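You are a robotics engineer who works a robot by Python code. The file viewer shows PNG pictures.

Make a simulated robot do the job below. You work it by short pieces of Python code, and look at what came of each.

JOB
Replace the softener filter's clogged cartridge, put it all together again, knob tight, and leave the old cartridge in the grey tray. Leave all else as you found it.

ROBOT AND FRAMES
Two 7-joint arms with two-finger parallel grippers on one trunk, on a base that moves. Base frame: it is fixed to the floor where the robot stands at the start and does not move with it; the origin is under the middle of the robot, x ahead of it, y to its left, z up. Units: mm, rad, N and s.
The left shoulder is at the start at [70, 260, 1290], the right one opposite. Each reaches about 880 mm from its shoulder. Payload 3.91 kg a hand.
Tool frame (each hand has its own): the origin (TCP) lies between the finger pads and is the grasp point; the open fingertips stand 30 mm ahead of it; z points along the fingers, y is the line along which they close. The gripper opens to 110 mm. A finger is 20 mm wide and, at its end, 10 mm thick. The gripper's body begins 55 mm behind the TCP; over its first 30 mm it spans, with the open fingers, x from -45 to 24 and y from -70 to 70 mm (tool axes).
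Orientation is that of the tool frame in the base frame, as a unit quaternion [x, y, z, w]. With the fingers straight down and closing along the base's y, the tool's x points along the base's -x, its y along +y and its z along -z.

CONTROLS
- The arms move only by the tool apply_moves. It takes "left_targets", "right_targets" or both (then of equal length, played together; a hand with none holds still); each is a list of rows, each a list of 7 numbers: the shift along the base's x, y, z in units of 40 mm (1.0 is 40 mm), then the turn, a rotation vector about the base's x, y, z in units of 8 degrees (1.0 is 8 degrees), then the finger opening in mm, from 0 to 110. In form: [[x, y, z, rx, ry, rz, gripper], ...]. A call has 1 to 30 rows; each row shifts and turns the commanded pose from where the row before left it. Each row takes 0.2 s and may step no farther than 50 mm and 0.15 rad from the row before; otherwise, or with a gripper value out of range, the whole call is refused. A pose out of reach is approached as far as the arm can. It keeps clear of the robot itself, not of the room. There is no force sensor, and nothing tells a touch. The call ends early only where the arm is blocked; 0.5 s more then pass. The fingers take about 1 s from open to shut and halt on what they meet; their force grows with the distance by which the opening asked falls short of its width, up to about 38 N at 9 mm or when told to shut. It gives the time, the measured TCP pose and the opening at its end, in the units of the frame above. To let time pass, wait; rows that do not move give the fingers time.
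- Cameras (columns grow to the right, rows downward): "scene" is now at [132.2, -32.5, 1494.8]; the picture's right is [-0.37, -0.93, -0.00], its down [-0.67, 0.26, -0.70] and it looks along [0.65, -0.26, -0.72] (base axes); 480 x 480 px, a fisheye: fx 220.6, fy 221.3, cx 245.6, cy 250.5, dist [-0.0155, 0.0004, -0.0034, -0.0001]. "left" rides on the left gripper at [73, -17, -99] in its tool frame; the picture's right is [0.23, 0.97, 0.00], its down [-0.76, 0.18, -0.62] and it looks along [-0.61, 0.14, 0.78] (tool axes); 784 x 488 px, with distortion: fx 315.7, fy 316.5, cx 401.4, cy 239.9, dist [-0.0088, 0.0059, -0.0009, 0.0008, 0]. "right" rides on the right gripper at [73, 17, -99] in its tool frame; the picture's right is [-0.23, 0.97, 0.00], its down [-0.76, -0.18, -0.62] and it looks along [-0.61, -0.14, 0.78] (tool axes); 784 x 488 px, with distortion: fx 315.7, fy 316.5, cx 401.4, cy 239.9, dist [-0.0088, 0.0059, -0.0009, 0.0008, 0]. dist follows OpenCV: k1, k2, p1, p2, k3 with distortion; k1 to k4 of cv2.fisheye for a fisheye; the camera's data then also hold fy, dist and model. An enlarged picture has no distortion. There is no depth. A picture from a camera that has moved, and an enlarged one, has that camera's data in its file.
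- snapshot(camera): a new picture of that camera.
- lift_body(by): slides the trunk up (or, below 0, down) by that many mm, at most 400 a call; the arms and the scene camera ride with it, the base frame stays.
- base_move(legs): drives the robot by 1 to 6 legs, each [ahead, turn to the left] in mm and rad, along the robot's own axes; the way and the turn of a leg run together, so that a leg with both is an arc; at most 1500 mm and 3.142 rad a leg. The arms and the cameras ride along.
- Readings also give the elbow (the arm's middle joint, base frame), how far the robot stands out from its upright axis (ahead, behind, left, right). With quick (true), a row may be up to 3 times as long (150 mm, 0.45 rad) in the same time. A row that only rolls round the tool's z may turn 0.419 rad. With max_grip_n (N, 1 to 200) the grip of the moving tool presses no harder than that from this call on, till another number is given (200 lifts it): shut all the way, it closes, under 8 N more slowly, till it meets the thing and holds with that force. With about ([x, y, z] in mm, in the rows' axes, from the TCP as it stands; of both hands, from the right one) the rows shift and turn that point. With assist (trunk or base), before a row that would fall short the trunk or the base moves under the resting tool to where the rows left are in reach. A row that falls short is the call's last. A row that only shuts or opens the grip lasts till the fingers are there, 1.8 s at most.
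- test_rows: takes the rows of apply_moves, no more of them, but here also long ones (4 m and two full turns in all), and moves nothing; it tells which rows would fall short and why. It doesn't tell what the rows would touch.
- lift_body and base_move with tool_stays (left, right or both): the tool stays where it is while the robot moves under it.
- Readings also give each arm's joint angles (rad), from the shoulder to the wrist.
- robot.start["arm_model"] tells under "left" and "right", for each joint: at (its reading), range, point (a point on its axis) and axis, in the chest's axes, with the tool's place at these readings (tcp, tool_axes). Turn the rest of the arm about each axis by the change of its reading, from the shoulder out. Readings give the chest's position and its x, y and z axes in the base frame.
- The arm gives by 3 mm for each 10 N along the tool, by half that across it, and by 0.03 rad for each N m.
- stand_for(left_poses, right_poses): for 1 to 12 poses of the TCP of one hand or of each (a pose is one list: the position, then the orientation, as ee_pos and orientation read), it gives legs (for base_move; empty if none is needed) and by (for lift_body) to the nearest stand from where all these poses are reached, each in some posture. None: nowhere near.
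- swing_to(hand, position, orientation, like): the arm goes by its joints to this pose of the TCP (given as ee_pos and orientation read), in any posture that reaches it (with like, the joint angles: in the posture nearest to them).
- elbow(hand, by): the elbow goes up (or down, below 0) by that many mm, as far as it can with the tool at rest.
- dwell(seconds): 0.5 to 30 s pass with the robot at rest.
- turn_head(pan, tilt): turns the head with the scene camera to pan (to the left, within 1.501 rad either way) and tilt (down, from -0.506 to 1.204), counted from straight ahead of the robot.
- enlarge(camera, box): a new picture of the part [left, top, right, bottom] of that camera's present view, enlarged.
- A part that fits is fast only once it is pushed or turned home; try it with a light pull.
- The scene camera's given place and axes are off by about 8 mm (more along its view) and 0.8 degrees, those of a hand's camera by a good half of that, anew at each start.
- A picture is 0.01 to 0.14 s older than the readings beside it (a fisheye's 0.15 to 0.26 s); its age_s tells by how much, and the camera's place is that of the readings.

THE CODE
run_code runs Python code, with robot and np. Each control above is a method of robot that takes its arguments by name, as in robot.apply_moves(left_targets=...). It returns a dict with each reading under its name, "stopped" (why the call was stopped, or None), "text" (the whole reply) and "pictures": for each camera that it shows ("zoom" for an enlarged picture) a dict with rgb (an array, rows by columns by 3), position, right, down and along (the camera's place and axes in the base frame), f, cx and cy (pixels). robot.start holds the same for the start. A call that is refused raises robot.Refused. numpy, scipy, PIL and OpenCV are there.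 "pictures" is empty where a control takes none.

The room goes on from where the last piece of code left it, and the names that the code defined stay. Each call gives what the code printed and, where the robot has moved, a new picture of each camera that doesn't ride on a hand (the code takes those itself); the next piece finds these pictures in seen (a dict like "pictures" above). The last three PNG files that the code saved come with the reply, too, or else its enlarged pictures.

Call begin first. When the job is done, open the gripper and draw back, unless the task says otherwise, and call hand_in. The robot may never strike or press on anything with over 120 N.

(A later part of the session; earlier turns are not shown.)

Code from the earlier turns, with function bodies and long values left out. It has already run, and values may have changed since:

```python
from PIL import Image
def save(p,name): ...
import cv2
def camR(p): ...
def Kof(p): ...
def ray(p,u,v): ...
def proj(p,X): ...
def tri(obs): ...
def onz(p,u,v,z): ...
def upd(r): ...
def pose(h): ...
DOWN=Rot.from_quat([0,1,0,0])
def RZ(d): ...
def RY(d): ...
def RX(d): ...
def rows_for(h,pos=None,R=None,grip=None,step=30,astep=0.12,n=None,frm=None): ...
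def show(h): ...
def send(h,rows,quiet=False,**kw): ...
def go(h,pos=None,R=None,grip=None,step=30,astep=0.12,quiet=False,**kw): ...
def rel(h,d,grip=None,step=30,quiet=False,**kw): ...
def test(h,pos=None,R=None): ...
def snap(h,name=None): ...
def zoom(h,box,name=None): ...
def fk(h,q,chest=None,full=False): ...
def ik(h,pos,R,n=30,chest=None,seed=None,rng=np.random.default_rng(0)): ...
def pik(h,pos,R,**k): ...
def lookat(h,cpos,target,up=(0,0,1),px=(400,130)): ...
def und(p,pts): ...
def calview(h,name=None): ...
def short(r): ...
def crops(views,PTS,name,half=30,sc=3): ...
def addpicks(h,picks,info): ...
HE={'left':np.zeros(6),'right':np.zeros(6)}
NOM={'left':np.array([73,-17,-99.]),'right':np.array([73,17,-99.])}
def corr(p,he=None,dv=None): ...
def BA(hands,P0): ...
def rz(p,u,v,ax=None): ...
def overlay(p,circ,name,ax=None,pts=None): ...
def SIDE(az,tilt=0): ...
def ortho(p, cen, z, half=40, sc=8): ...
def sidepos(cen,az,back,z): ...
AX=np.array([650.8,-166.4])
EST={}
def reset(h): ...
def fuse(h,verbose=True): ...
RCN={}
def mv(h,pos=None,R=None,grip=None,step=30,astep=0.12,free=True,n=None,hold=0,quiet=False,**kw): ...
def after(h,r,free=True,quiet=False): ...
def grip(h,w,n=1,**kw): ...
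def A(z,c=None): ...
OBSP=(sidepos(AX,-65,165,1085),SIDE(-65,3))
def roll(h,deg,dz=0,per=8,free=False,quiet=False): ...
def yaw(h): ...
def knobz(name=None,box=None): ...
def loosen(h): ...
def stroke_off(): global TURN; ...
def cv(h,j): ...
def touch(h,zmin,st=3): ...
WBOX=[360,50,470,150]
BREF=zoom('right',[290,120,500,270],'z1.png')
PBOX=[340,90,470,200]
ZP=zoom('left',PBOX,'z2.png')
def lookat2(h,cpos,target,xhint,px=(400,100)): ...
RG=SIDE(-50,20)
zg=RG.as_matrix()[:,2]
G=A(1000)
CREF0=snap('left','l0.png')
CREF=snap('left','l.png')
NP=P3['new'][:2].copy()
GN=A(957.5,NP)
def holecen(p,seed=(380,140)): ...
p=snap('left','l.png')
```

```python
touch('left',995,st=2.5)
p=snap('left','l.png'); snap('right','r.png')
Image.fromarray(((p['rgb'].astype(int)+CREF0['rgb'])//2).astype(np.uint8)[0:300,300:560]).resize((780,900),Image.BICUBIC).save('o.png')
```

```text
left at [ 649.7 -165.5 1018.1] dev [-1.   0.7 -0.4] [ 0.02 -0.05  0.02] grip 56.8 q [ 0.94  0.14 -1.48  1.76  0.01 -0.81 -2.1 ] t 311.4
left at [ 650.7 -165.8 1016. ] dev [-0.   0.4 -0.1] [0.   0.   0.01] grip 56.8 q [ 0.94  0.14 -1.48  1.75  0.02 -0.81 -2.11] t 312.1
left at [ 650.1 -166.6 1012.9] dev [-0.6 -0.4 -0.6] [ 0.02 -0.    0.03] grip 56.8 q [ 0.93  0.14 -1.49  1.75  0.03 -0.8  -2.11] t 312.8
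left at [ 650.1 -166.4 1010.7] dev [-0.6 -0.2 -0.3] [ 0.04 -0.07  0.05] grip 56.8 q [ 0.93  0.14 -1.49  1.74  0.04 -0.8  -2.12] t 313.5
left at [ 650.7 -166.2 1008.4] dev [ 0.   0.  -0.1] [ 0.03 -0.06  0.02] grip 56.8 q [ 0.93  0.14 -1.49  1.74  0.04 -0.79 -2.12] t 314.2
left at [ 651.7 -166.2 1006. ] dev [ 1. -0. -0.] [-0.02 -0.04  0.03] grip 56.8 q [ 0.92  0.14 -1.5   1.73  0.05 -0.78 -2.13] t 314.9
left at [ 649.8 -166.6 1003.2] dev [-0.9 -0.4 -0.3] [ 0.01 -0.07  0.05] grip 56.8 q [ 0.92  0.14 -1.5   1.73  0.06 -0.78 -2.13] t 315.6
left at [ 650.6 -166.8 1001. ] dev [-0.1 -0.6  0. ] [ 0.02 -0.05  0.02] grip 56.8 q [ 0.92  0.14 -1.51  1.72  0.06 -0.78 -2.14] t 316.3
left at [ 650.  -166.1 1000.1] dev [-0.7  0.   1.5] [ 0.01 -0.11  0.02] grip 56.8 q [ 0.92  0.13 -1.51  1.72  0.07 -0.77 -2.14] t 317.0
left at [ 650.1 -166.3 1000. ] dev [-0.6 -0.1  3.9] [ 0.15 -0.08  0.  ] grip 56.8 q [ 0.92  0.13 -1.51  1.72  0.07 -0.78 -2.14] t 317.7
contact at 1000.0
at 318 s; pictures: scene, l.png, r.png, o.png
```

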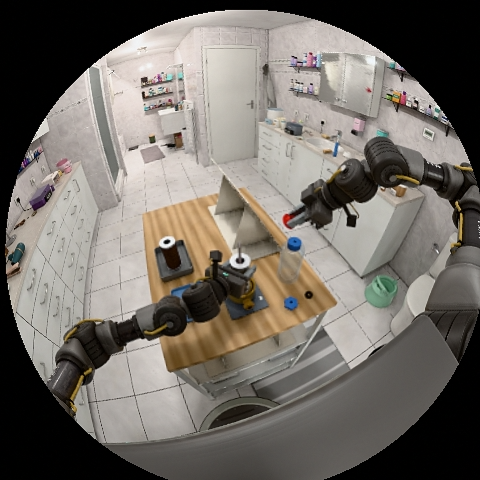

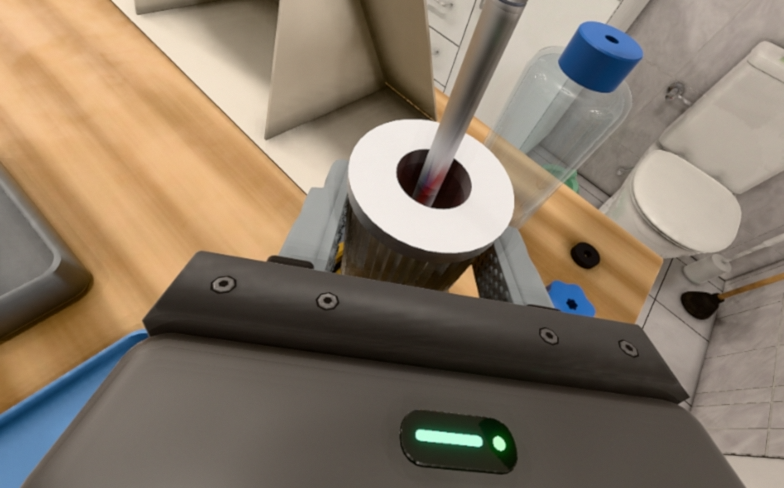

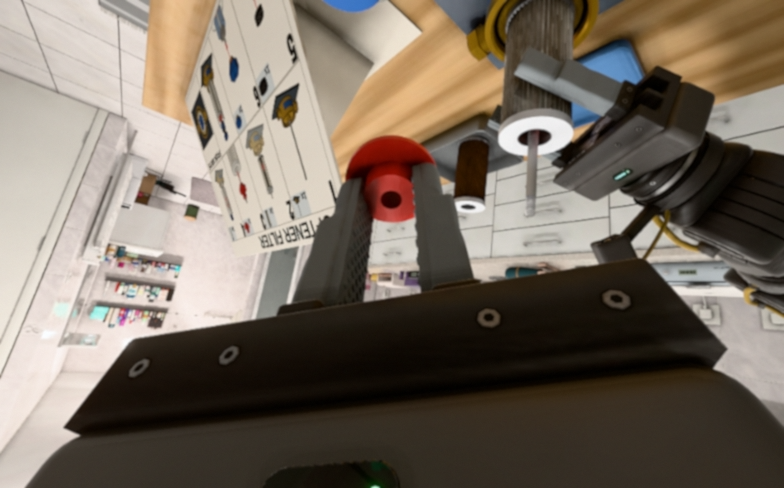

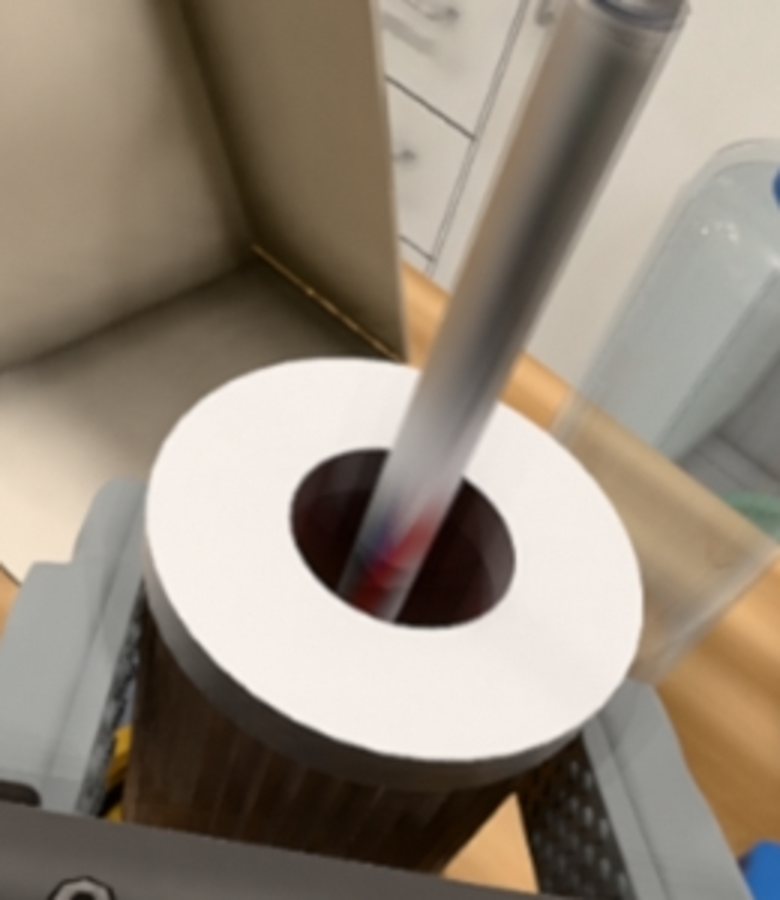

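```python
EST['left'][0][2]=996.1
mv('left',EST['left'][0]+[0,0,3],free=False,hold=1)
grip('left',88); loosen('left')
mv('left',G-70*zg,RG,step=12); mv('left',G-125*zg+[0,0,30],step=20); mv('left',OBSP[0],OBSP[1],grip=110,hold=1)
mv('right',[620,-260,1200],RZ(70)*DOWN); mv('right',A(1190)); mv('right',A(1170),step=10); mv('right',A(1158),step=6,hold=1)
pl=corr(snap('left')); overlay(pl,[(29,1032)],'o.png')
ZL=zoom('left',[350,20,480,130],'z1.png'); ZR=zoom('right',[310,120,470,230],'z2.png')
```

```text
left at [ 650.1 -166.3 1000. ] dev [-0.6 -0.1  0.9] [ 0.16 -0.07  0.  ] grip 56.8 q [ 0.92  0.13 -1.51  1.72  0.07 -0.78 -2.14] t 318.2
left at [ 650.  -167.3  999.6] dev [-0.7 -1.1  0.5] [ 0.13 -0.09 -0.06] grip 87.7 q [ 0.92  0.13 -1.51  1.72  0.07 -0.78 -2.14] t 319.2
left at [ 607.4 -115.7 1023.6] dev [-1.1  0.3 -0.3] [-0.25  0.14  0.1 ] grip 87.7 q [ 0.9   0.27 -1.52  1.99  0.1  -0.9  -2.17] t 320.9
left at [ 576.2  -75.9 1069.8] dev [ 0.9  0.5 -2.9] [-0.26  0.09  0.01] grip 87.7 q [ 0.96  0.37 -1.48  2.23 -0.02 -1.05 -2.04] t 322.1
left at [ 582.   -17.2 1085.6] dev [ 1.  -0.3  0.6] [0.45 0.33 0.16] grip 109.7 q [ 0.87  0.64 -1.43  2.19  0.1  -0.36 -2.22] t 323.7
right at [ 621.1 -260.5 1199.7] dev [ 1.1 -0.5 -0.3] [-0.11  0.19  0.09] grip 21.5 q [ 2.3   0.56 -2.11  1.91 -1.26  0.53  1.61] t 325.3
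right at [ 651.9 -165.7 1189. ] dev [ 1.1  0.7 -1. ] [0.16 0.05 0.04] grip 21.5 q [ 2.21  0.33 -2.05  1.74 -1.22  0.55  1.71] t 327.5
right at [ 649.8 -165.6 1170.4] dev [-1.   0.8  0.4] [ 0.05 -0.02  0.06] grip 21.5 q [ 2.18  0.33 -2.07  1.76 -1.19  0.51  1.73] t 328.3
right at [ 650.7 -164.9 1156.5] dev [-0.1  1.5 -1.5] [-0.03 -0.04  0.11] grip 21.5 q [ 2.15  0.33 -2.07  1.77 -1.18  0.48  1.74] t 329.5
at 329 s; pictures: scene, o.png, z1.png, z2.png
```

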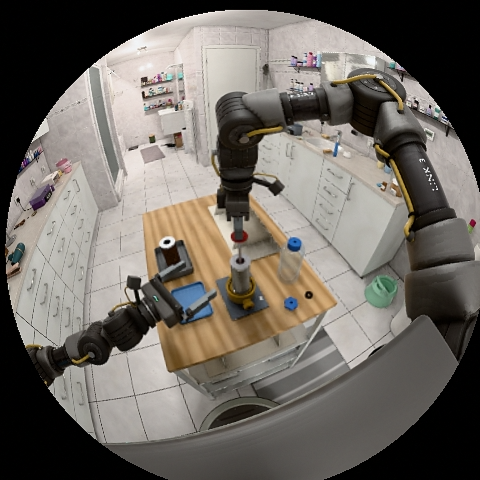

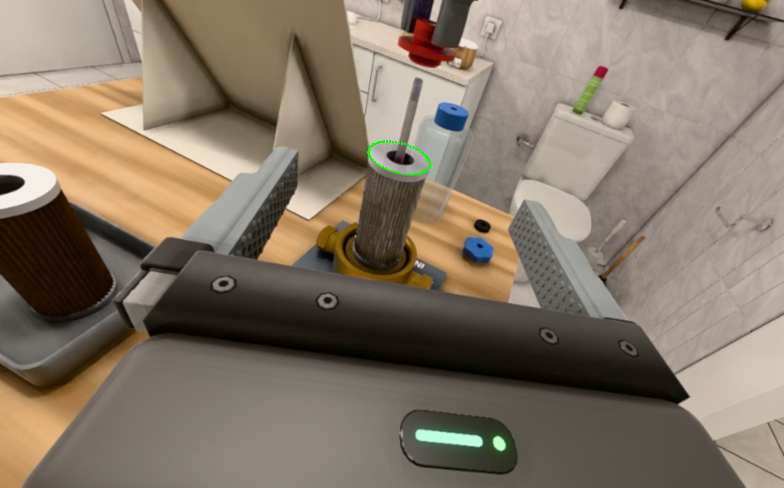

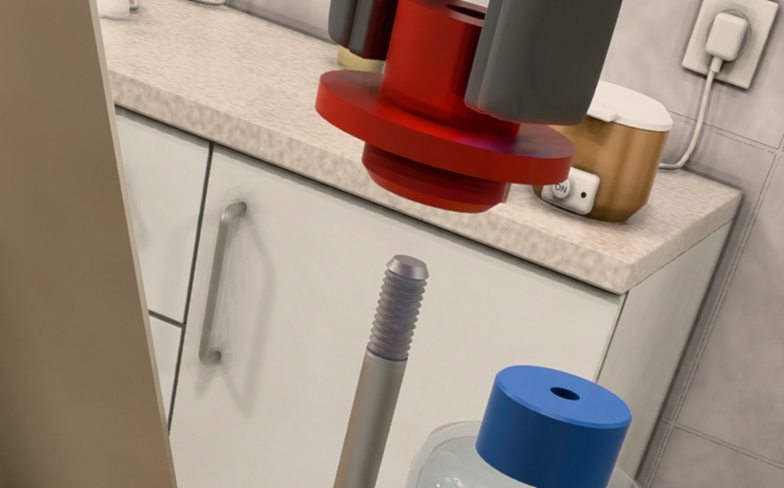

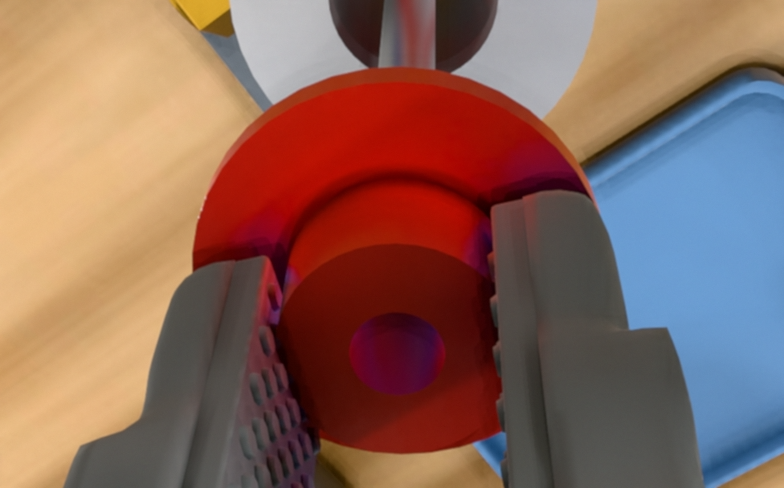

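```python
def lat(p,pts):
    v=[rz(p,*q) for q in pts]; return round(np.mean([a[0] for a in v]),2),round(np.mean([a[1] for a in v]),1)
def latdir(p):
    d=AX-p['position'][:2]; d=d/np.linalg.norm(d); return np.array([d[1],-d[0]])   # direction of + in rz
zl=corr(ZL); zr=corr(ZR)
a=lat(zl,[(363,158),(507,190)]); a2=lat(zl,[(316,100),(574,160)]); b=lat(zl,[(386,272),(428,278)]); b2=lat(zl,[(348,430),(389,437)])
print('left: spigot',a,'flange',a2,'rod',b,b2,latdir(zl))
c=lat(zr,[(349,353),(445,353)]); c2=lat(zr,[(280,340),(496,320)]); d=lat(zr,[(380,40),(435,40)])
print('right: hole',c,'rod',d,latdir(zr))
# sign check
u=proj(zl,A(1100,AX+2*latdir(zl)))[0]; print(rz(zl,*u))
```

```text
left: spigot (np.float64(-0.6), np.float64(1114.7)) flange (np.float64(-0.55), np.float64(1121.6)) rod (np.float64(-0.1), np.float64(1098.1)) (np.float64(-0.25), np.float64(1069.3)) [-0.93632561 -0.35113296]
right: hole (np.float64(0.7), np.float64(1136.6)) rod (np.float64(0.25), np.float64(1048.2)) [ 0.7988466 -0.6015348]
(-2.0, 1100.0)
at 329 s; pictures: none, as the robot has not moved
```

```python
def solve_off(zl,a,zr,c):
    M=np.stack([-latdir(zl),-latdir(zr)]); return np.linalg.solve(M,[a,c])
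off=solve_off(zl,-0.5,zr,0.45); print(off)
def down(h,z,step=4,**k):
    e=EST[h][0]; return mv(h,[e[0],e[1],z],step=step,free=False,hold=1,**k)
mv('right',EST['right'][0]+[-off[0],-off[1],-10],step=4,free=False,hold=1)
down('right',1140,3); down('right',1132,3)
zoom('left',[350,20,480,130],'z1.png'); zoom('right',[310,120,470,230],'z2.png')
```

```text
[-0.54374641  0.02598358]
right at [ 651.4 -167.3 1147.8] dev [ 0.1 -1.3  0.2] [0.08 0.   0.01] grip 21.5 q [ 2.13  0.34 -2.07  1.78 -1.17  0.46  1.74] t 330.4
right at [ 652.1 -166.9 1140. ] dev [ 0.8 -0.9  0. ] [ 0.1   0.06 -0.01] grip 21.5 q [ 2.12  0.34 -2.07  1.78 -1.16  0.44  1.74] t 331.7
right at [ 651.4 -166.7 1133.3] dev [ 0.1 -0.7  1.3] [ 0.26 -0.06  0.07] grip 21.5 q [ 2.11  0.34 -2.07  1.78 -1.16  0.43  1.75] t 332.8
at 333 s; pictures: scene, z1.png, z2.png
```

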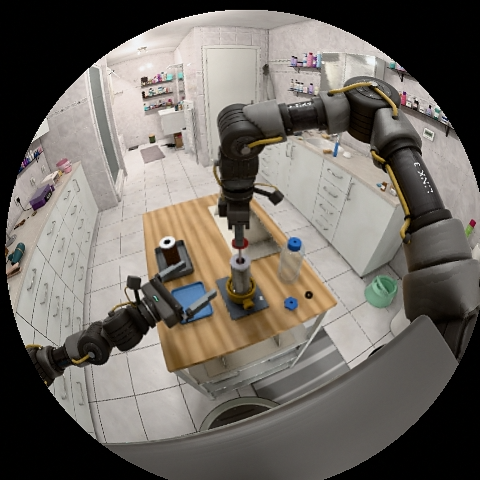

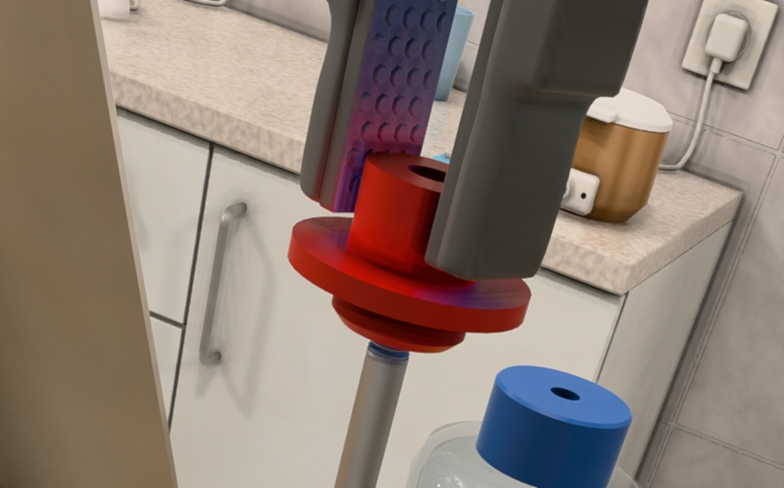

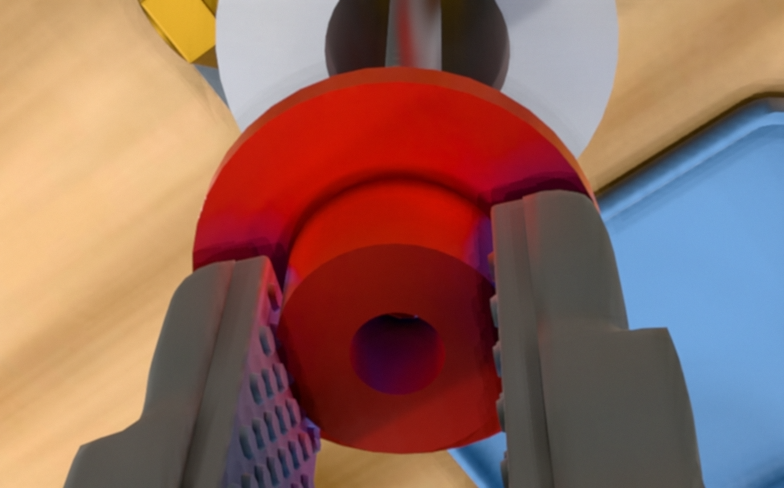

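```python
mv('right',A(1105),step=6,free=False); mv('right',A(1082),step=6,free=False,hold=1)
zoom('left',PBOX,'z0.png')
touch('right',1063,st=2.5)
zoom('left',PBOX,'z1.png'); zoom('right',[310,120,470,230],'z2.png')
```

```text
right at [ 650.7 -165.8 1105.7] dev [-0.1  0.6  0.7] [0.11 0.14 0.07] grip 21.5 q [ 2.06  0.34 -2.1   1.79 -1.12  0.38  1.76] t 334.2
right at [ 650.9 -166.1 1085.3] dev [0.1 0.3 3.3] [ 0.28 -0.11  0.05] grip 21.5 q [ 2.02  0.34 -2.11  1.8  -1.1   0.33  1.77] t 335.3
right at [ 651.  -166.1 1080.8] dev [0.2 0.3 1.3] [ 0.19 -0.13  0.04] grip 21.5 q [ 2.01  0.34 -2.11  1.8  -1.1   0.32  1.77] t 336.0
right at [ 651.3 -166.3 1078.6] dev [0.5 0.1 1.6] [ 0.17 -0.05  0.09] grip 21.5 q [ 2.01  0.34 -2.11  1.79 -1.1   0.32  1.77] t 336.7
right at [ 650.7 -167.4 1076. ] dev [-0.1 -1.   1.5] [ 0.19 -0.14  0.12] grip 21.5 q [ 2.    0.34 -2.11  1.8  -1.1   0.31  1.77] t 337.4
right at [ 651.4 -167.  1072.9] dev [ 0.6 -0.6  0.9] [ 0.16 -0.1   0.05] grip 21.5 q [ 2.    0.34 -2.11  1.8  -1.1   0.31  1.77] t 338.1
right at [ 650.2 -166.7 1070.4] dev [-0.6 -0.3  0.9] [ 0.16 -0.09  0.04] grip 21.5 q [ 1.99  0.34 -2.11  1.8  -1.1   0.3   1.77] t 338.8
right at [ 651.4 -166.2 1069.7] dev [0.6 0.2 2.7] [ 0.2  -0.13  0.06] grip 21.5 q [ 1.99  0.34 -2.11  1.79 -1.09  0.3   1.77] t 339.5
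contact at 1069.7
at 340 s; pictures: scene, z0.png, z1.png, z2.png
```

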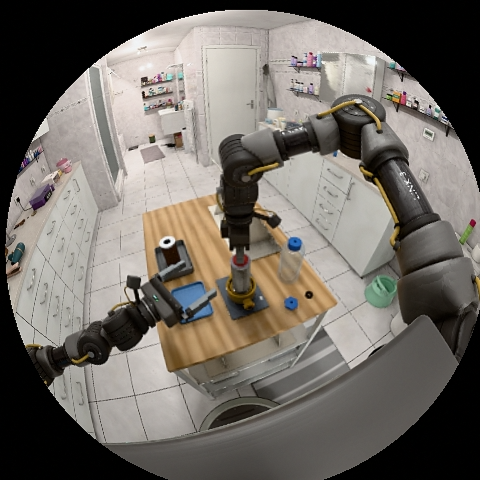

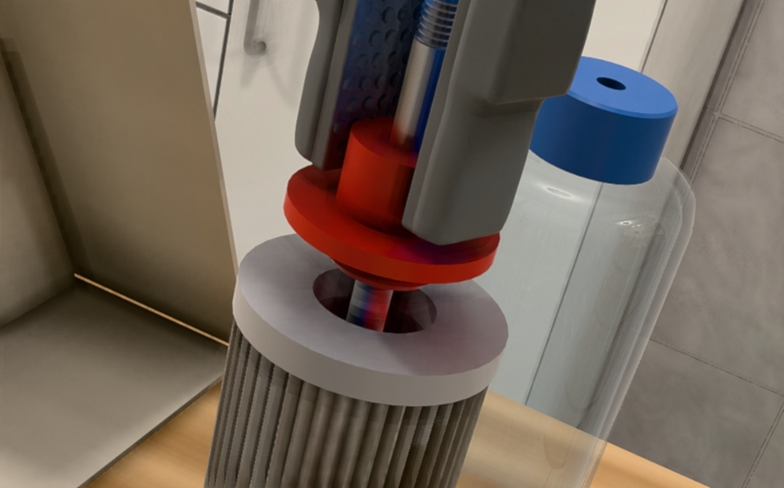

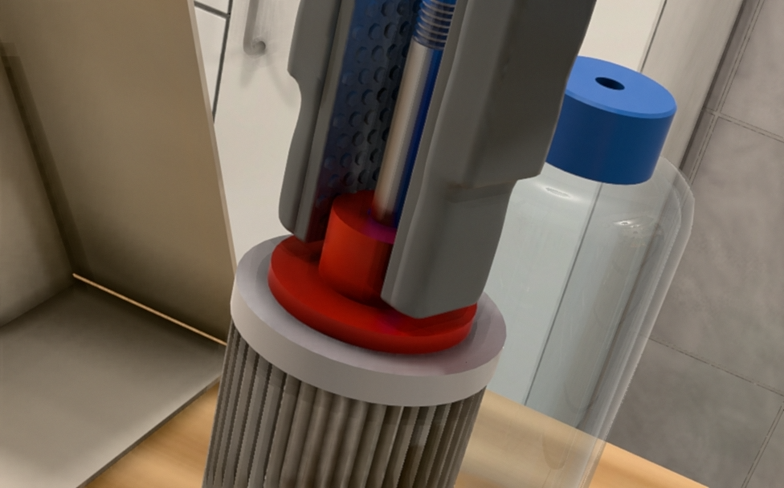

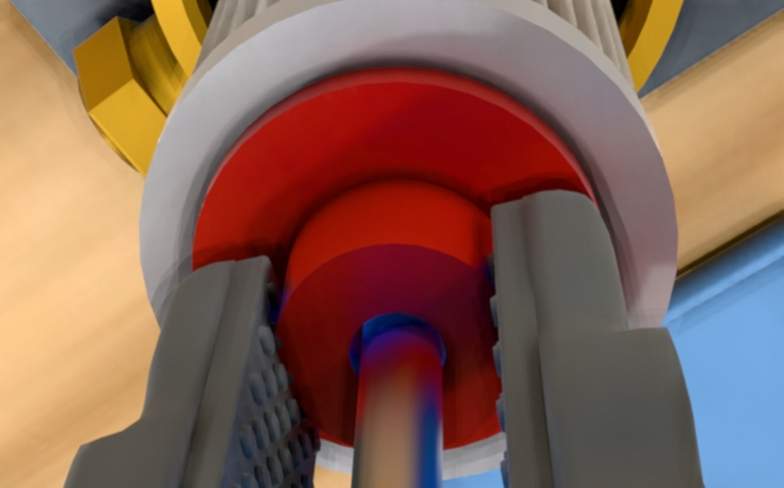

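```python
EST['right'][0][2]=1067
mv('right',EST['right'][0]+[0,0,1.5],free=False,hold=1)
grip('right',50); loosen('right')
mv('right',A(1120),step=10); mv('right',A(1170),step=20)
ZP2=zoom('left',PBOX,'z1.png')
overlay(corr(ZP2),[(11.8,1050.1),(21.8,1036.3),(28.9,1032.2)],'o.png'); overlay(corr(ZP),[(11.8,1050.1),(21.8,1036.3),(28.9,1032.2)],'o2.png')
```

```text
right at [ 650.1 -166.1 1069.6] dev [-0.7  0.3  1.1] [ 0.25 -0.06  0.14] grip 21.5 q [ 1.99  0.34 -2.11  1.79 -1.1   0.3   1.77] t 340.0
right at [ 651.5 -168.3 1069.2] dev [ 0.7 -1.9  0.7] [0.1  0.02 0.01] grip 50.1 q [ 1.99  0.34 -2.11  1.79 -1.1   0.3   1.76] t 340.9
right at [ 649.8 -166.9 1120.2] dev [-1.  -0.5  0.2] [ 0.1  -0.03  0.1 ] grip 50.1 q [ 2.09  0.34 -2.09  1.79 -1.14  0.4   1.76] t 342.6
right at [ 650.9 -165.3 1169.6] dev [ 0.1  1.1 -0.4] [ 0.09 -0.03  0.04] grip 50.1 q [ 2.17  0.34 -2.05  1.76 -1.2   0.5   1.73] t 343.8
at 344 s; pictures: scene, z1.png, o.png, o2.png
```

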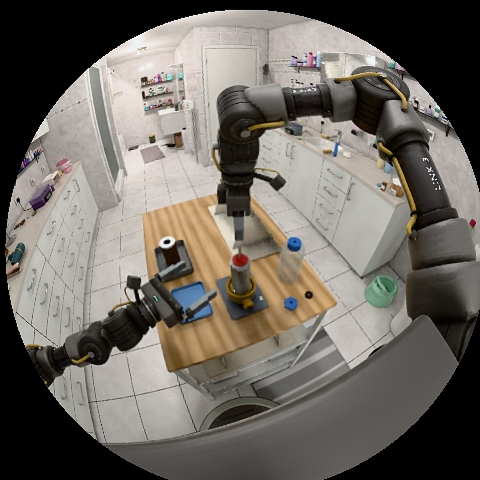

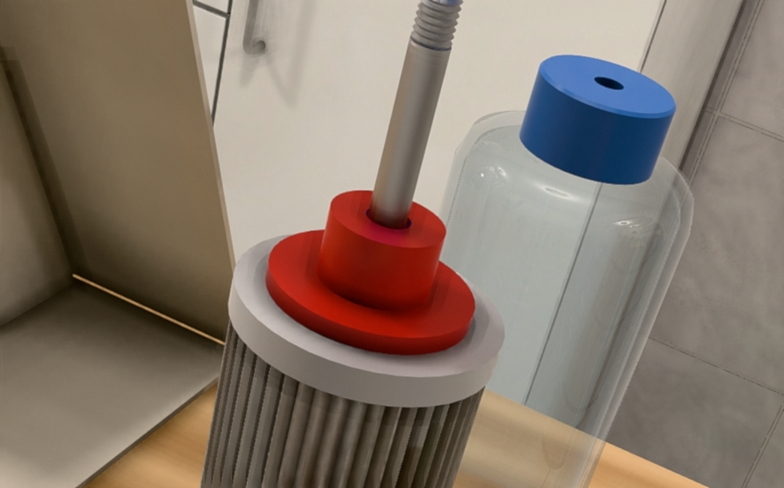

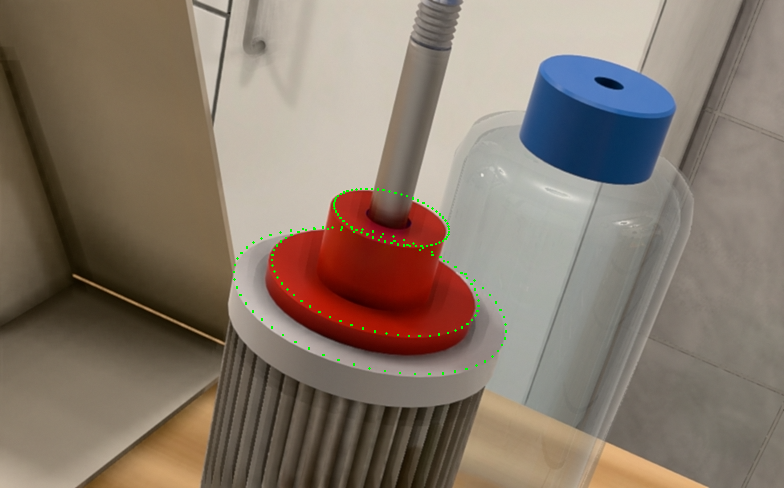

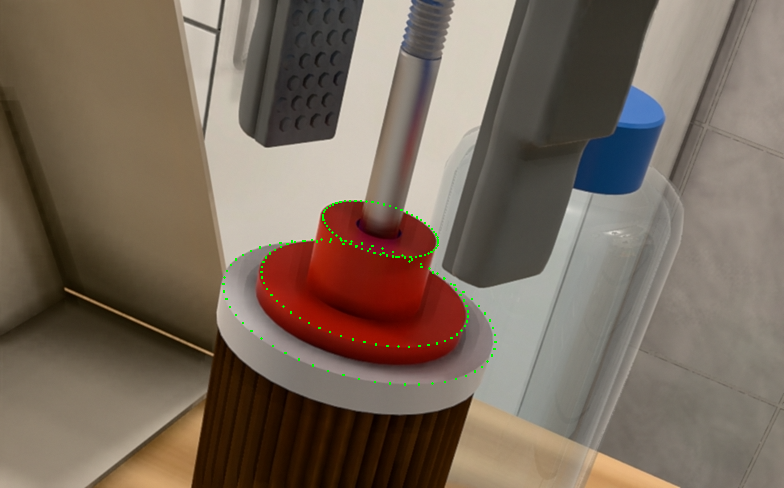

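```python
BP=np.array([659.5,-350.6])
mv('right',A(1170,BP),RZ(70)*DOWN,grip=66); mv('right',A(1100,BP),step=20); mv('right',A(1075,BP),step=10,hold=1)
zr=corr(zoom('right',[290,120,500,270]))
overlay(zr,[(22,1032.4),(4.8,1032.4)],'o.png',ax=BP)
mv('right',A(1055,BP),step=8); mv('right',A(1043.3,BP),step=4,hold=1)
zoom('right',[290,120,500,270],'z1.png')
```

```text
right at [ 659.3 -350.5 1170.7] dev [-0.2  0.1  0.7] [ 0.03  0.28 -0.33] grip 65.5 q [ 2.26  0.65 -2.27  1.71 -1.26  0.5   1.3 ] t 345.8
right at [ 657.8 -351.2 1100.7] dev [-1.7 -0.6  0.7] [-0.13  0.22 -0.24] grip 65.5 q [ 2.11  0.69 -2.24  1.75 -1.2   0.35  1.34] t 347.3
right at [ 660.8 -349.8 1075.1] dev [1.3 0.8 0.1] [-0.04  0.17 -0.16] grip 65.5 q [ 2.05  0.69 -2.24  1.74 -1.17  0.3   1.34] t 348.3
right at [ 659.4 -352.2 1054. ] dev [-0.1 -1.6 -1. ] [-0.05  0.04 -0.14] grip 65.5 q [ 1.98  0.71 -2.19  1.73 -1.19  0.26  1.32] t 349.6
right at [ 660.2 -350.1 1041.5] dev [ 0.7  0.5 -1.8] [ 0.08  0.05 -0.06] grip 65.5 q [ 1.96  0.71 -2.19  1.73 -1.18  0.24  1.33] t 350.5
at 350 s; pictures: scene, o.png, z1.png
```

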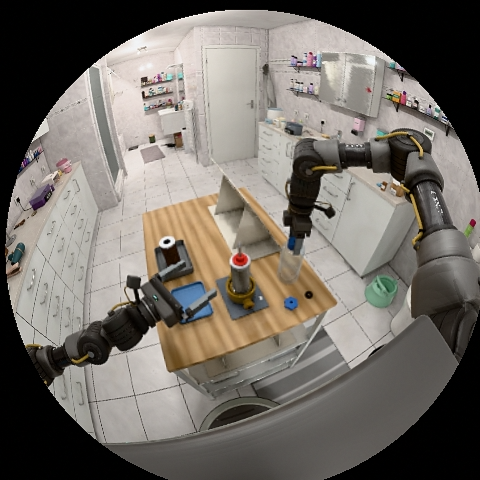

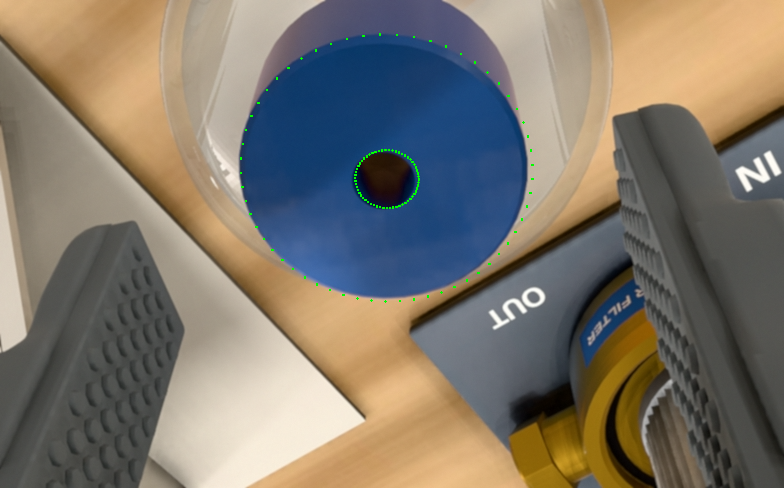

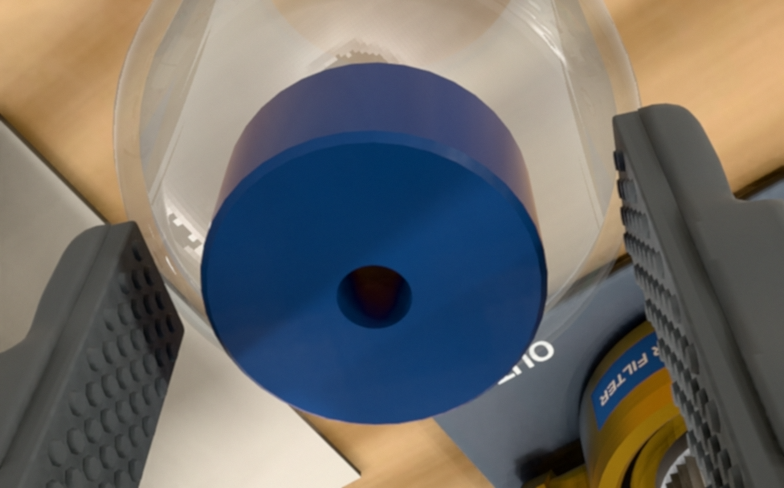

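```python
def intool(p,u,v,zt):
    h=p['hand']; he=HE[h]
    Rc=cv2.Rodrigues(he[3:].copy())[0]@RCN[h]; o=NOM[h]+he[:3]
    d=Rc@np.array([(u-p['cx'])/p['f'],(v-p['cy'])/p['f'],1]); return (o+d*(zt-o[2])/d[2]).round(2)
ref=intool(BREF,380,299.5,10.5); now=intool(BREF,374,296,10.2); print(ref,now)
d=EST['right'][1].apply([now[0]-ref[0],now[1]-ref[1],0]); print(d)
mv('right',EST['right'][0]+d,free=False,hold=1)
zoom('right',[290,120,500,270],'z0.png')
grip('right',0,max_grip_n=200)
mv('right',EST['right'][0]+[0,0,25],step=6,hold=1,free=False)
BREF2=zoom('right',[290,120,500,270],'z1.png')
```

```text
[ 0.99  0.32 10.5 ] [ 1.86 -0.23 10.2 ]
[ 2.14410175e-01 -1.00669171e+00 -2.70043510e-04]
right at [ 660.6 -351.  1043.3] dev [0.7 0.5 0.6] [-0.06  0.09 -0.06] grip 65.5 q [ 1.96  0.71 -2.19  1.73 -1.18  0.24  1.32] t 351.3
right at [ 660.8 -351.  1043.3] dev [0.9 0.5 0.5] [ 0.02  0.07 -0.06] grip 42.6 q [ 1.96  0.71 -2.19  1.73 -1.18  0.24  1.32] t 352.5
right at [ 661.1 -350.8 1067.9] dev [1.1 0.7 0.1] [ 0.03  0.05 -0.04] grip 42.6 q [ 2.    0.71 -2.17  1.73 -1.22  0.27  1.32] t 353.9
at 354 s; pictures: scene, z0.png, z1.png
```

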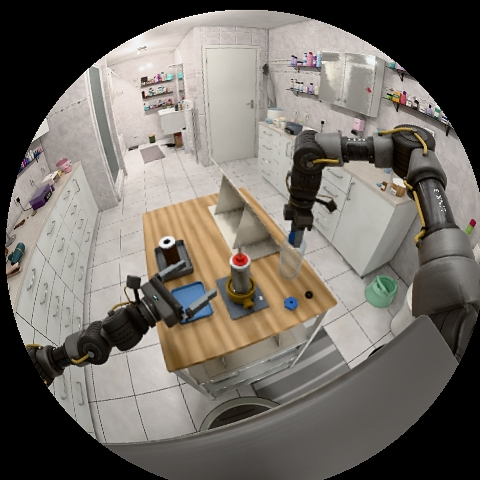

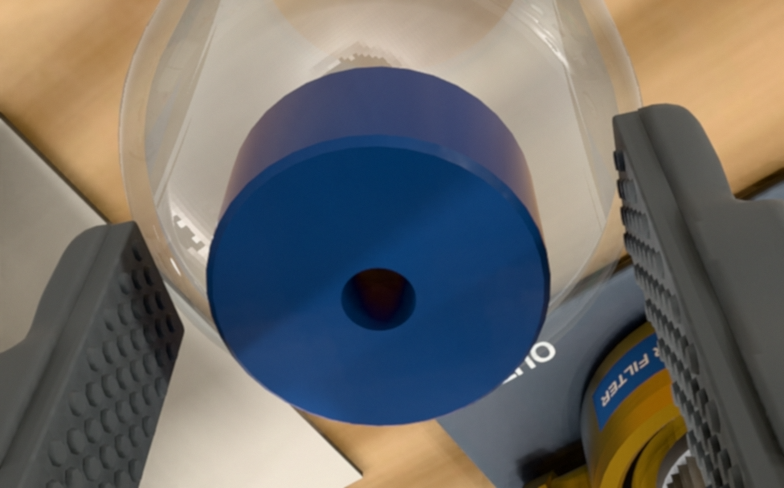

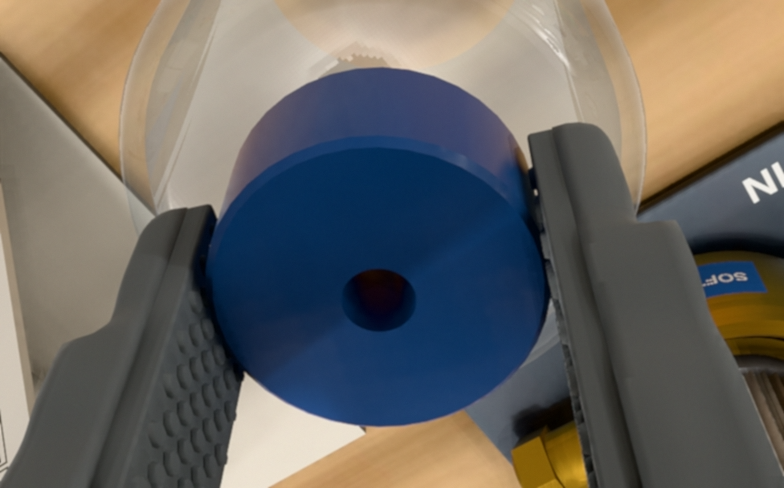

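```python
mv('right',A(1200,BP),step=20); mv('right',A(1315,[635,-290]),step=20); mv('right',A(1315),step=20,hold=1)
mv('right',A(1270),step=10); mv('right',A(1230),step=10,hold=1)
ZL=zoom('left',[330,60,490,200],'z1.png'); zoom('scene',[205,190,275,310],'z2.png')
```

```text
right at [ 657.9 -350.1 1198.7] dev [-1.6  0.5 -1.3] [0.05 0.12 0.01] grip 42.6 q [ 2.3   0.64 -2.24  1.68 -1.33  0.54  1.26] t 355.7
right at [ 635.5 -290.4 1314.9] dev [ 0.5 -0.4 -0.1] [-0.03  0.01 -0.06] grip 42.6 q [ 2.54  0.46 -2.29  1.63 -1.37  0.82  1.29] t 357.7
right at [ 652.1 -165.7 1314.9] dev [ 1.3  0.7 -0.1] [-0.1   0.04 -0.  ] grip 42.6 q [ 2.48  0.22 -2.2   1.53 -1.26  0.9   1.52] t 359.6
right at [ 650.6 -166.3 1269.9] dev [-0.2  0.1 -0.1] [0.02 0.02 0.  ] grip 42.6 q [ 2.4   0.26 -2.16  1.64 -1.2   0.78  1.63] t 361.6
right at [ 651.7 -164.9 1230.1] dev [0.9 1.5 0.1] [ 0.06  0.02 -0.06] grip 42.6 q [ 2.33  0.28 -2.14  1.7  -1.16  0.68  1.69] t 362.9
at 363 s; pictures: scene, z1.png, z2.png
```

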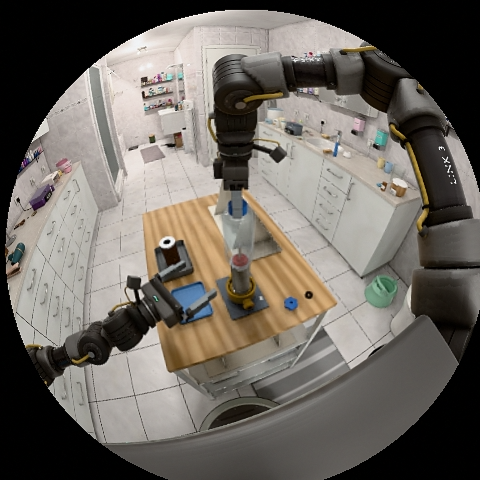

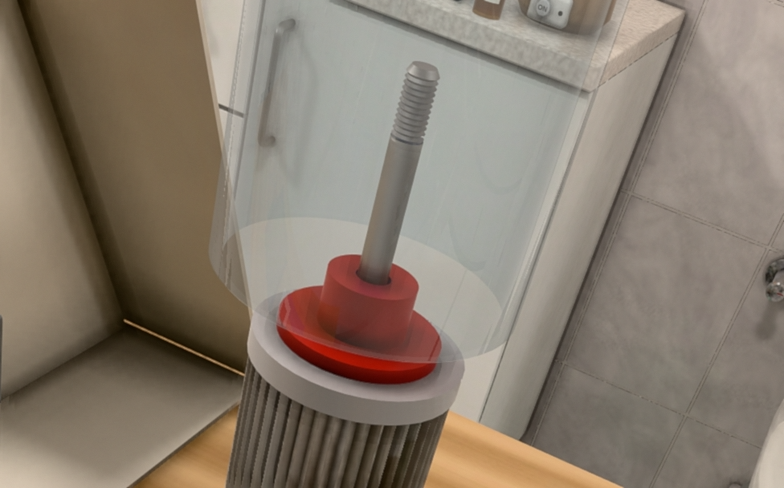

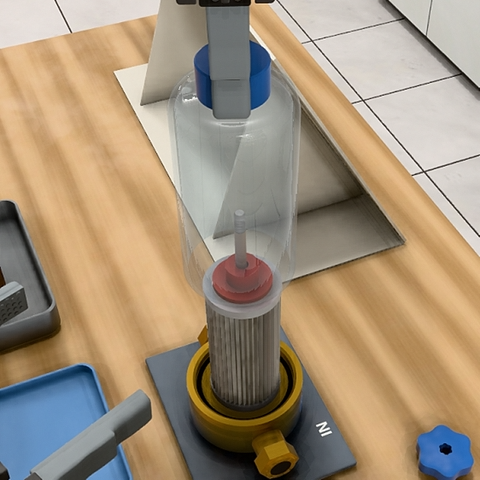

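```python
zl=corr(ZL); print('bowl',rz(zl,210,250),rz(zl,515,320),'cart',rz(zl,249,335),rz(zl,464,375))
mv('right',A(1195),step=8); mv('right',A(1160),step=8); mv('right',A(1143),step=5,hold=1)
ZL=zoom('left',[350,20,480,130],'z1.png'); ZR=zoom('right',[290,20,500,270],'z2.png')
```

```text
bowl (41.4, 1047.5) (-37.4, 1050.1) cart (28.3, 1025.9) (-29.5, 1030.9)
right at [ 649.9 -165.2 1194.2] dev [-0.9  1.2 -0.8] [ 0.03 -0.04  0.02] grip 42.6 q [ 2.27  0.3  -2.15  1.76 -1.12  0.6   1.74] t 364.2
right at [ 649.  -167.4 1161.9] dev [-1.8 -1.   1.9] [-0.06  0.04  0.05] grip 42.6 q [ 2.22  0.31 -2.17  1.79 -1.08  0.52  1.78] t 365.6
right at [ 650.5 -165.8 1144.4] dev [-0.3  0.6  1.4] [ 0.01  0.03 -0.04] grip 42.6 q [ 2.18  0.3  -2.17  1.79 -1.06  0.49  1.78] t 366.8
at 367 s; pictures: scene, z1.png, z2.png
```

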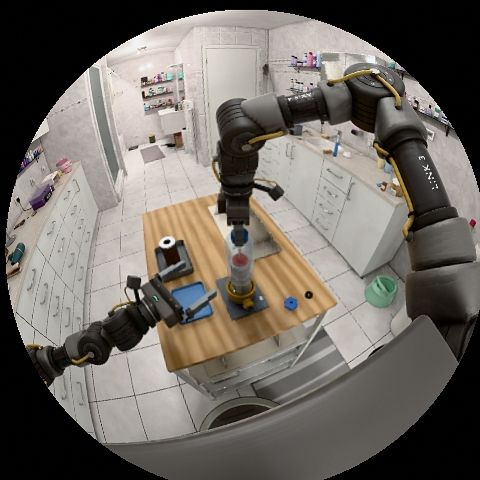

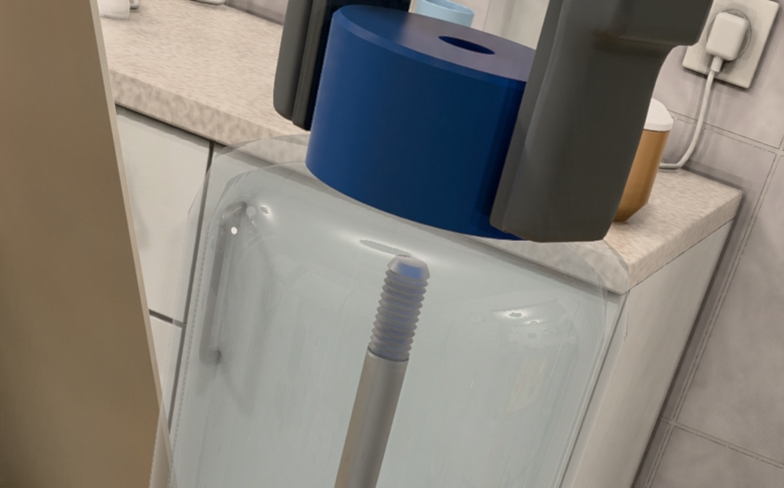

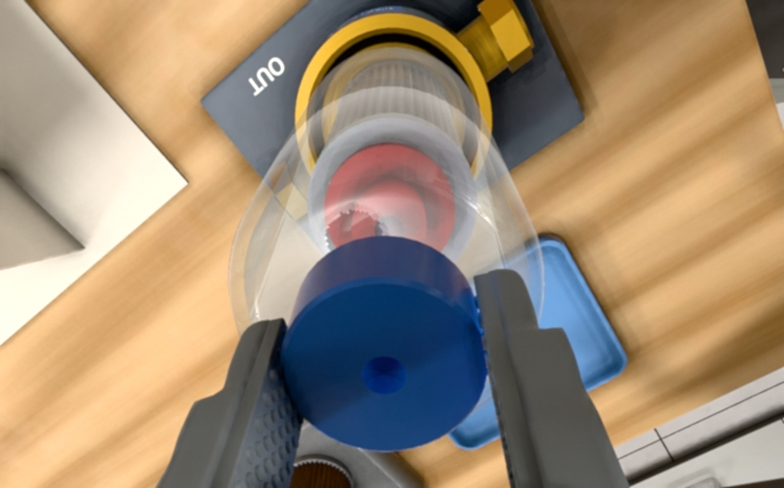

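```python
zl=corr(ZL); zr=corr(ZR)
print('left: hole',lat(zl,[(439,38),(495,51)]),'rod',lat(zl,[(386,272),(428,278)]),'bowl top',rz(zl,188,290),rz(zl,607,340), 'bowl low',rz(zl,169,480),rz(zl,566,480))
print('right: hole',lat(zr,[(362,375),(405,375)]),'flange',lat(zr,[(324,205),(455,205)]),'brass',lat(zr,[(295,110),(492,110)]))
Z2=zoom('left',[320,170,450,290],'z1.png'); Z3=zoom('right',[330,20,460,120],'z2.png'); zoom('scene',[215,255,267,315],'z3.png')
```

```text
left: hole (np.float64(0.0), np.float64(1132.8)) rod (np.float64(0.45), np.float64(1097.4)) bowl top (37.8, 1086.5) (-36.7, 1097.4) bowl low (36.0, 1051.4) (-38.1, 1072.0)
right: hole (np.float64(0.5), np.float64(1133.6)) flange (np.float64(0.75), np.float64(1044.9)) brass (np.float64(1.6), np.float64(1002.8))
at 367 s; pictures: z1.png, z2.png, z3.png
```

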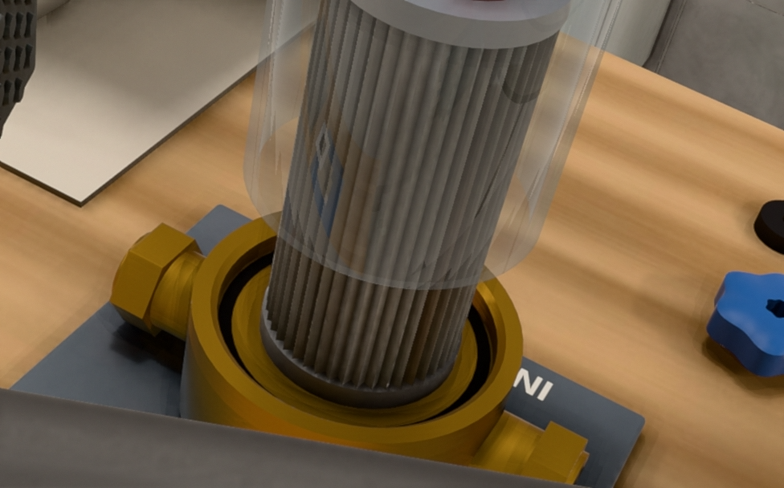

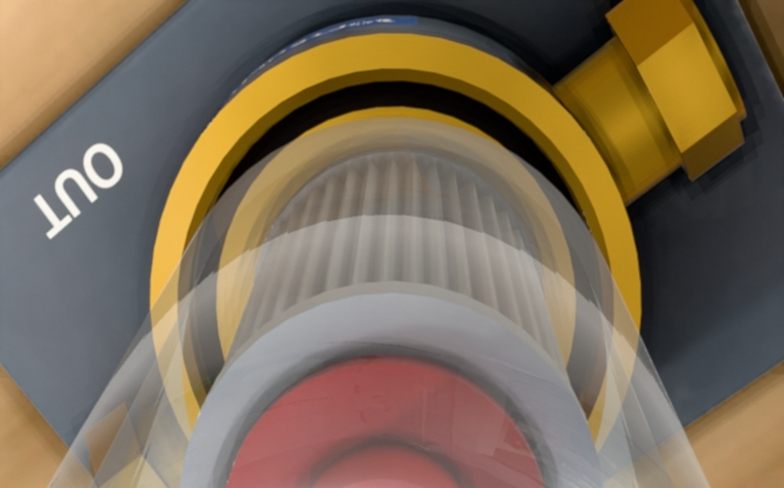

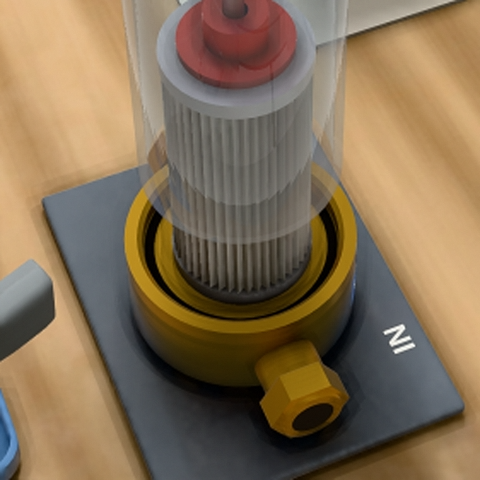

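```python
z2=corr(Z2); print('rim',rz(z2,245,160),rz(z2,545,205),'cart',rz(z2,290,160),rz(z2,505,195))
z3=corr(Z3); print('rim',rz(z3,160,295),rz(z3,628,295),'brass',rz(z3,150,300),rz(z3,641,320))
down('right',1136,3); down('right',1130,3); down('right',1124,3)
zoom('left',[350,20,480,130],'z1.png'); zoom('right',[290,120,500,270],'z2.png')
```

```text
rim (39.2, 962.1) (-38.8, 971.6) cart (27.9, 963.5) (-28.2, 969.6)
rim (-39.2, 1002.2) (41.9, 998.5) brass (-40.0, 1009.6) (42.0, 1014.2)
right at [ 649.3 -166.3 1135.5] dev [-1.4 -0.1 -0.5] [ 0.07  0.05 -0.03] grip 42.6 q [ 2.17  0.31 -2.17  1.8  -1.06  0.47  1.79] t 368.0
right at [ 650.9 -166.8 1130.5] dev [ 0.2 -0.6  0.5] [ 0.1  -0.11  0.01] grip 42.6 q [ 2.16  0.31 -2.17  1.8  -1.05  0.45  1.79] t 368.8
right at [ 649.5 -166.5 1123.7] dev [-1.2 -0.3 -0.3] [ 0.15 -0.11 -0.04] grip 42.6 q [ 2.14  0.31 -2.17  1.8  -1.05  0.44  1.79] t 369.5
at 370 s; pictures: scene, z1.png, z2.png
```

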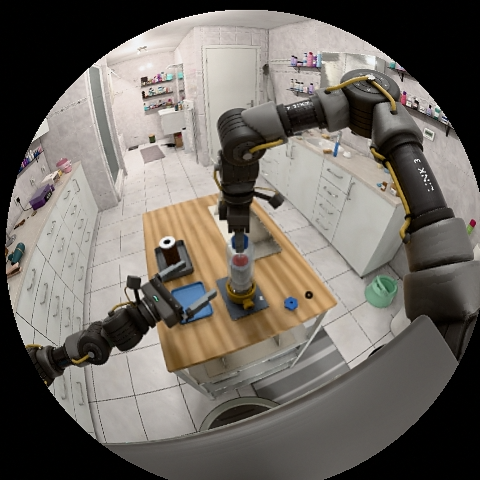

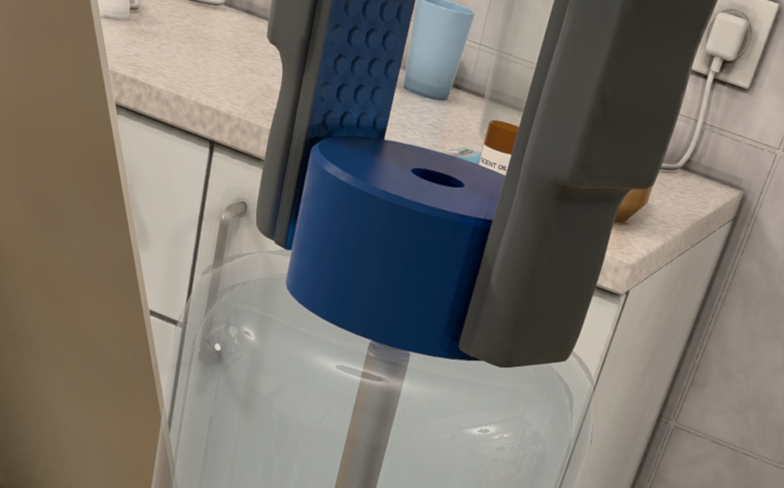

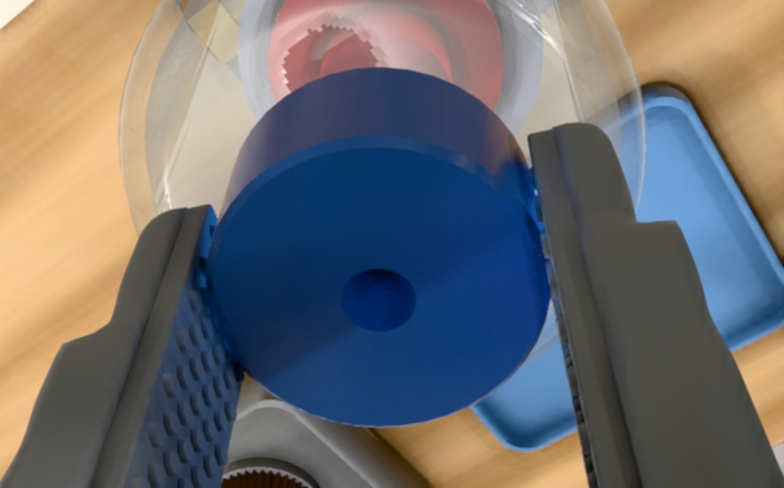

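```python
mv('right',A(1110),step=3,free=False,hold=1)
touch('right',1082,st=3)
zoom('left',[320,170,450,290],'z1.png'); zoom('left',WBOX,'z2.png')
```

```text
right at [ 650.7 -166.5 1109.4] dev [-0.1 -0.1 -0.6] [ 0.16 -0.1  -0.03] grip 42.6 q [ 2.12  0.31 -2.18  1.8  -1.04  0.41  1.8 ] t 370.8
right at [ 649.9 -166.7 1106.6] dev [-0.9 -0.3 -0.4] [ 0.07 -0.04  0.01] grip 42.6 q [ 2.11  0.31 -2.18  1.8  -1.04  0.4   1.8 ] t 371.5
right at [ 650.6 -166.6 1103.4] dev [-0.2 -0.2 -0.6] [ 0.03 -0.04 -0.03] grip 42.6 q [ 2.1   0.31 -2.18  1.81 -1.04  0.4   1.8 ] t 372.2
right at [ 650.2 -165.7 1100.2] dev [-0.6  0.7 -0.8] [ 0.07 -0.   -0.01] grip 42.6 q [ 2.1   0.31 -2.18  1.8  -1.04  0.39  1.8 ] t 372.9
right at [ 649.8 -165.6 1097.4] dev [-1.   0.8 -0.6] [ 0.04 -0.02 -0.03] grip 42.6 q [ 2.09  0.31 -2.18  1.8  -1.03  0.39  1.8 ] t 373.7
right at [ 650.  -166.8 1095.2] dev [-0.8 -0.4  0.2] [ 0.04  0.01 -0.05] grip 42.6 q [ 2.08  0.31 -2.18  1.8  -1.03  0.38  1.8 ] t 374.4
right at [ 650.4 -166.8 1090.7] dev [-0.4 -0.4 -1.3] [ 0.11 -0.05  0.03] grip 42.6 q [ 2.09  0.3  -2.2   1.81 -1.01  0.38  1.8 ] t 375.2
right at [ 650.  -166.5 1088.1] dev [-0.8 -0.1 -0.9] [-0.02 -0.12 -0.03] grip 42.6 q [ 2.08  0.3  -2.2   1.81 -1.01  0.37  1.81] t 375.9
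right at [ 650.  -166.3 1088.1] dev [-0.8  0.1  2.1] [-0.03 -0.13 -0.04] grip 42.6 q [ 2.08  0.3  -2.2   1.8  -1.01  0.37  1.8 ] t 376.6
contact at 1088.1
at 377 s; pictures: scene, z1.png, z2.png
```

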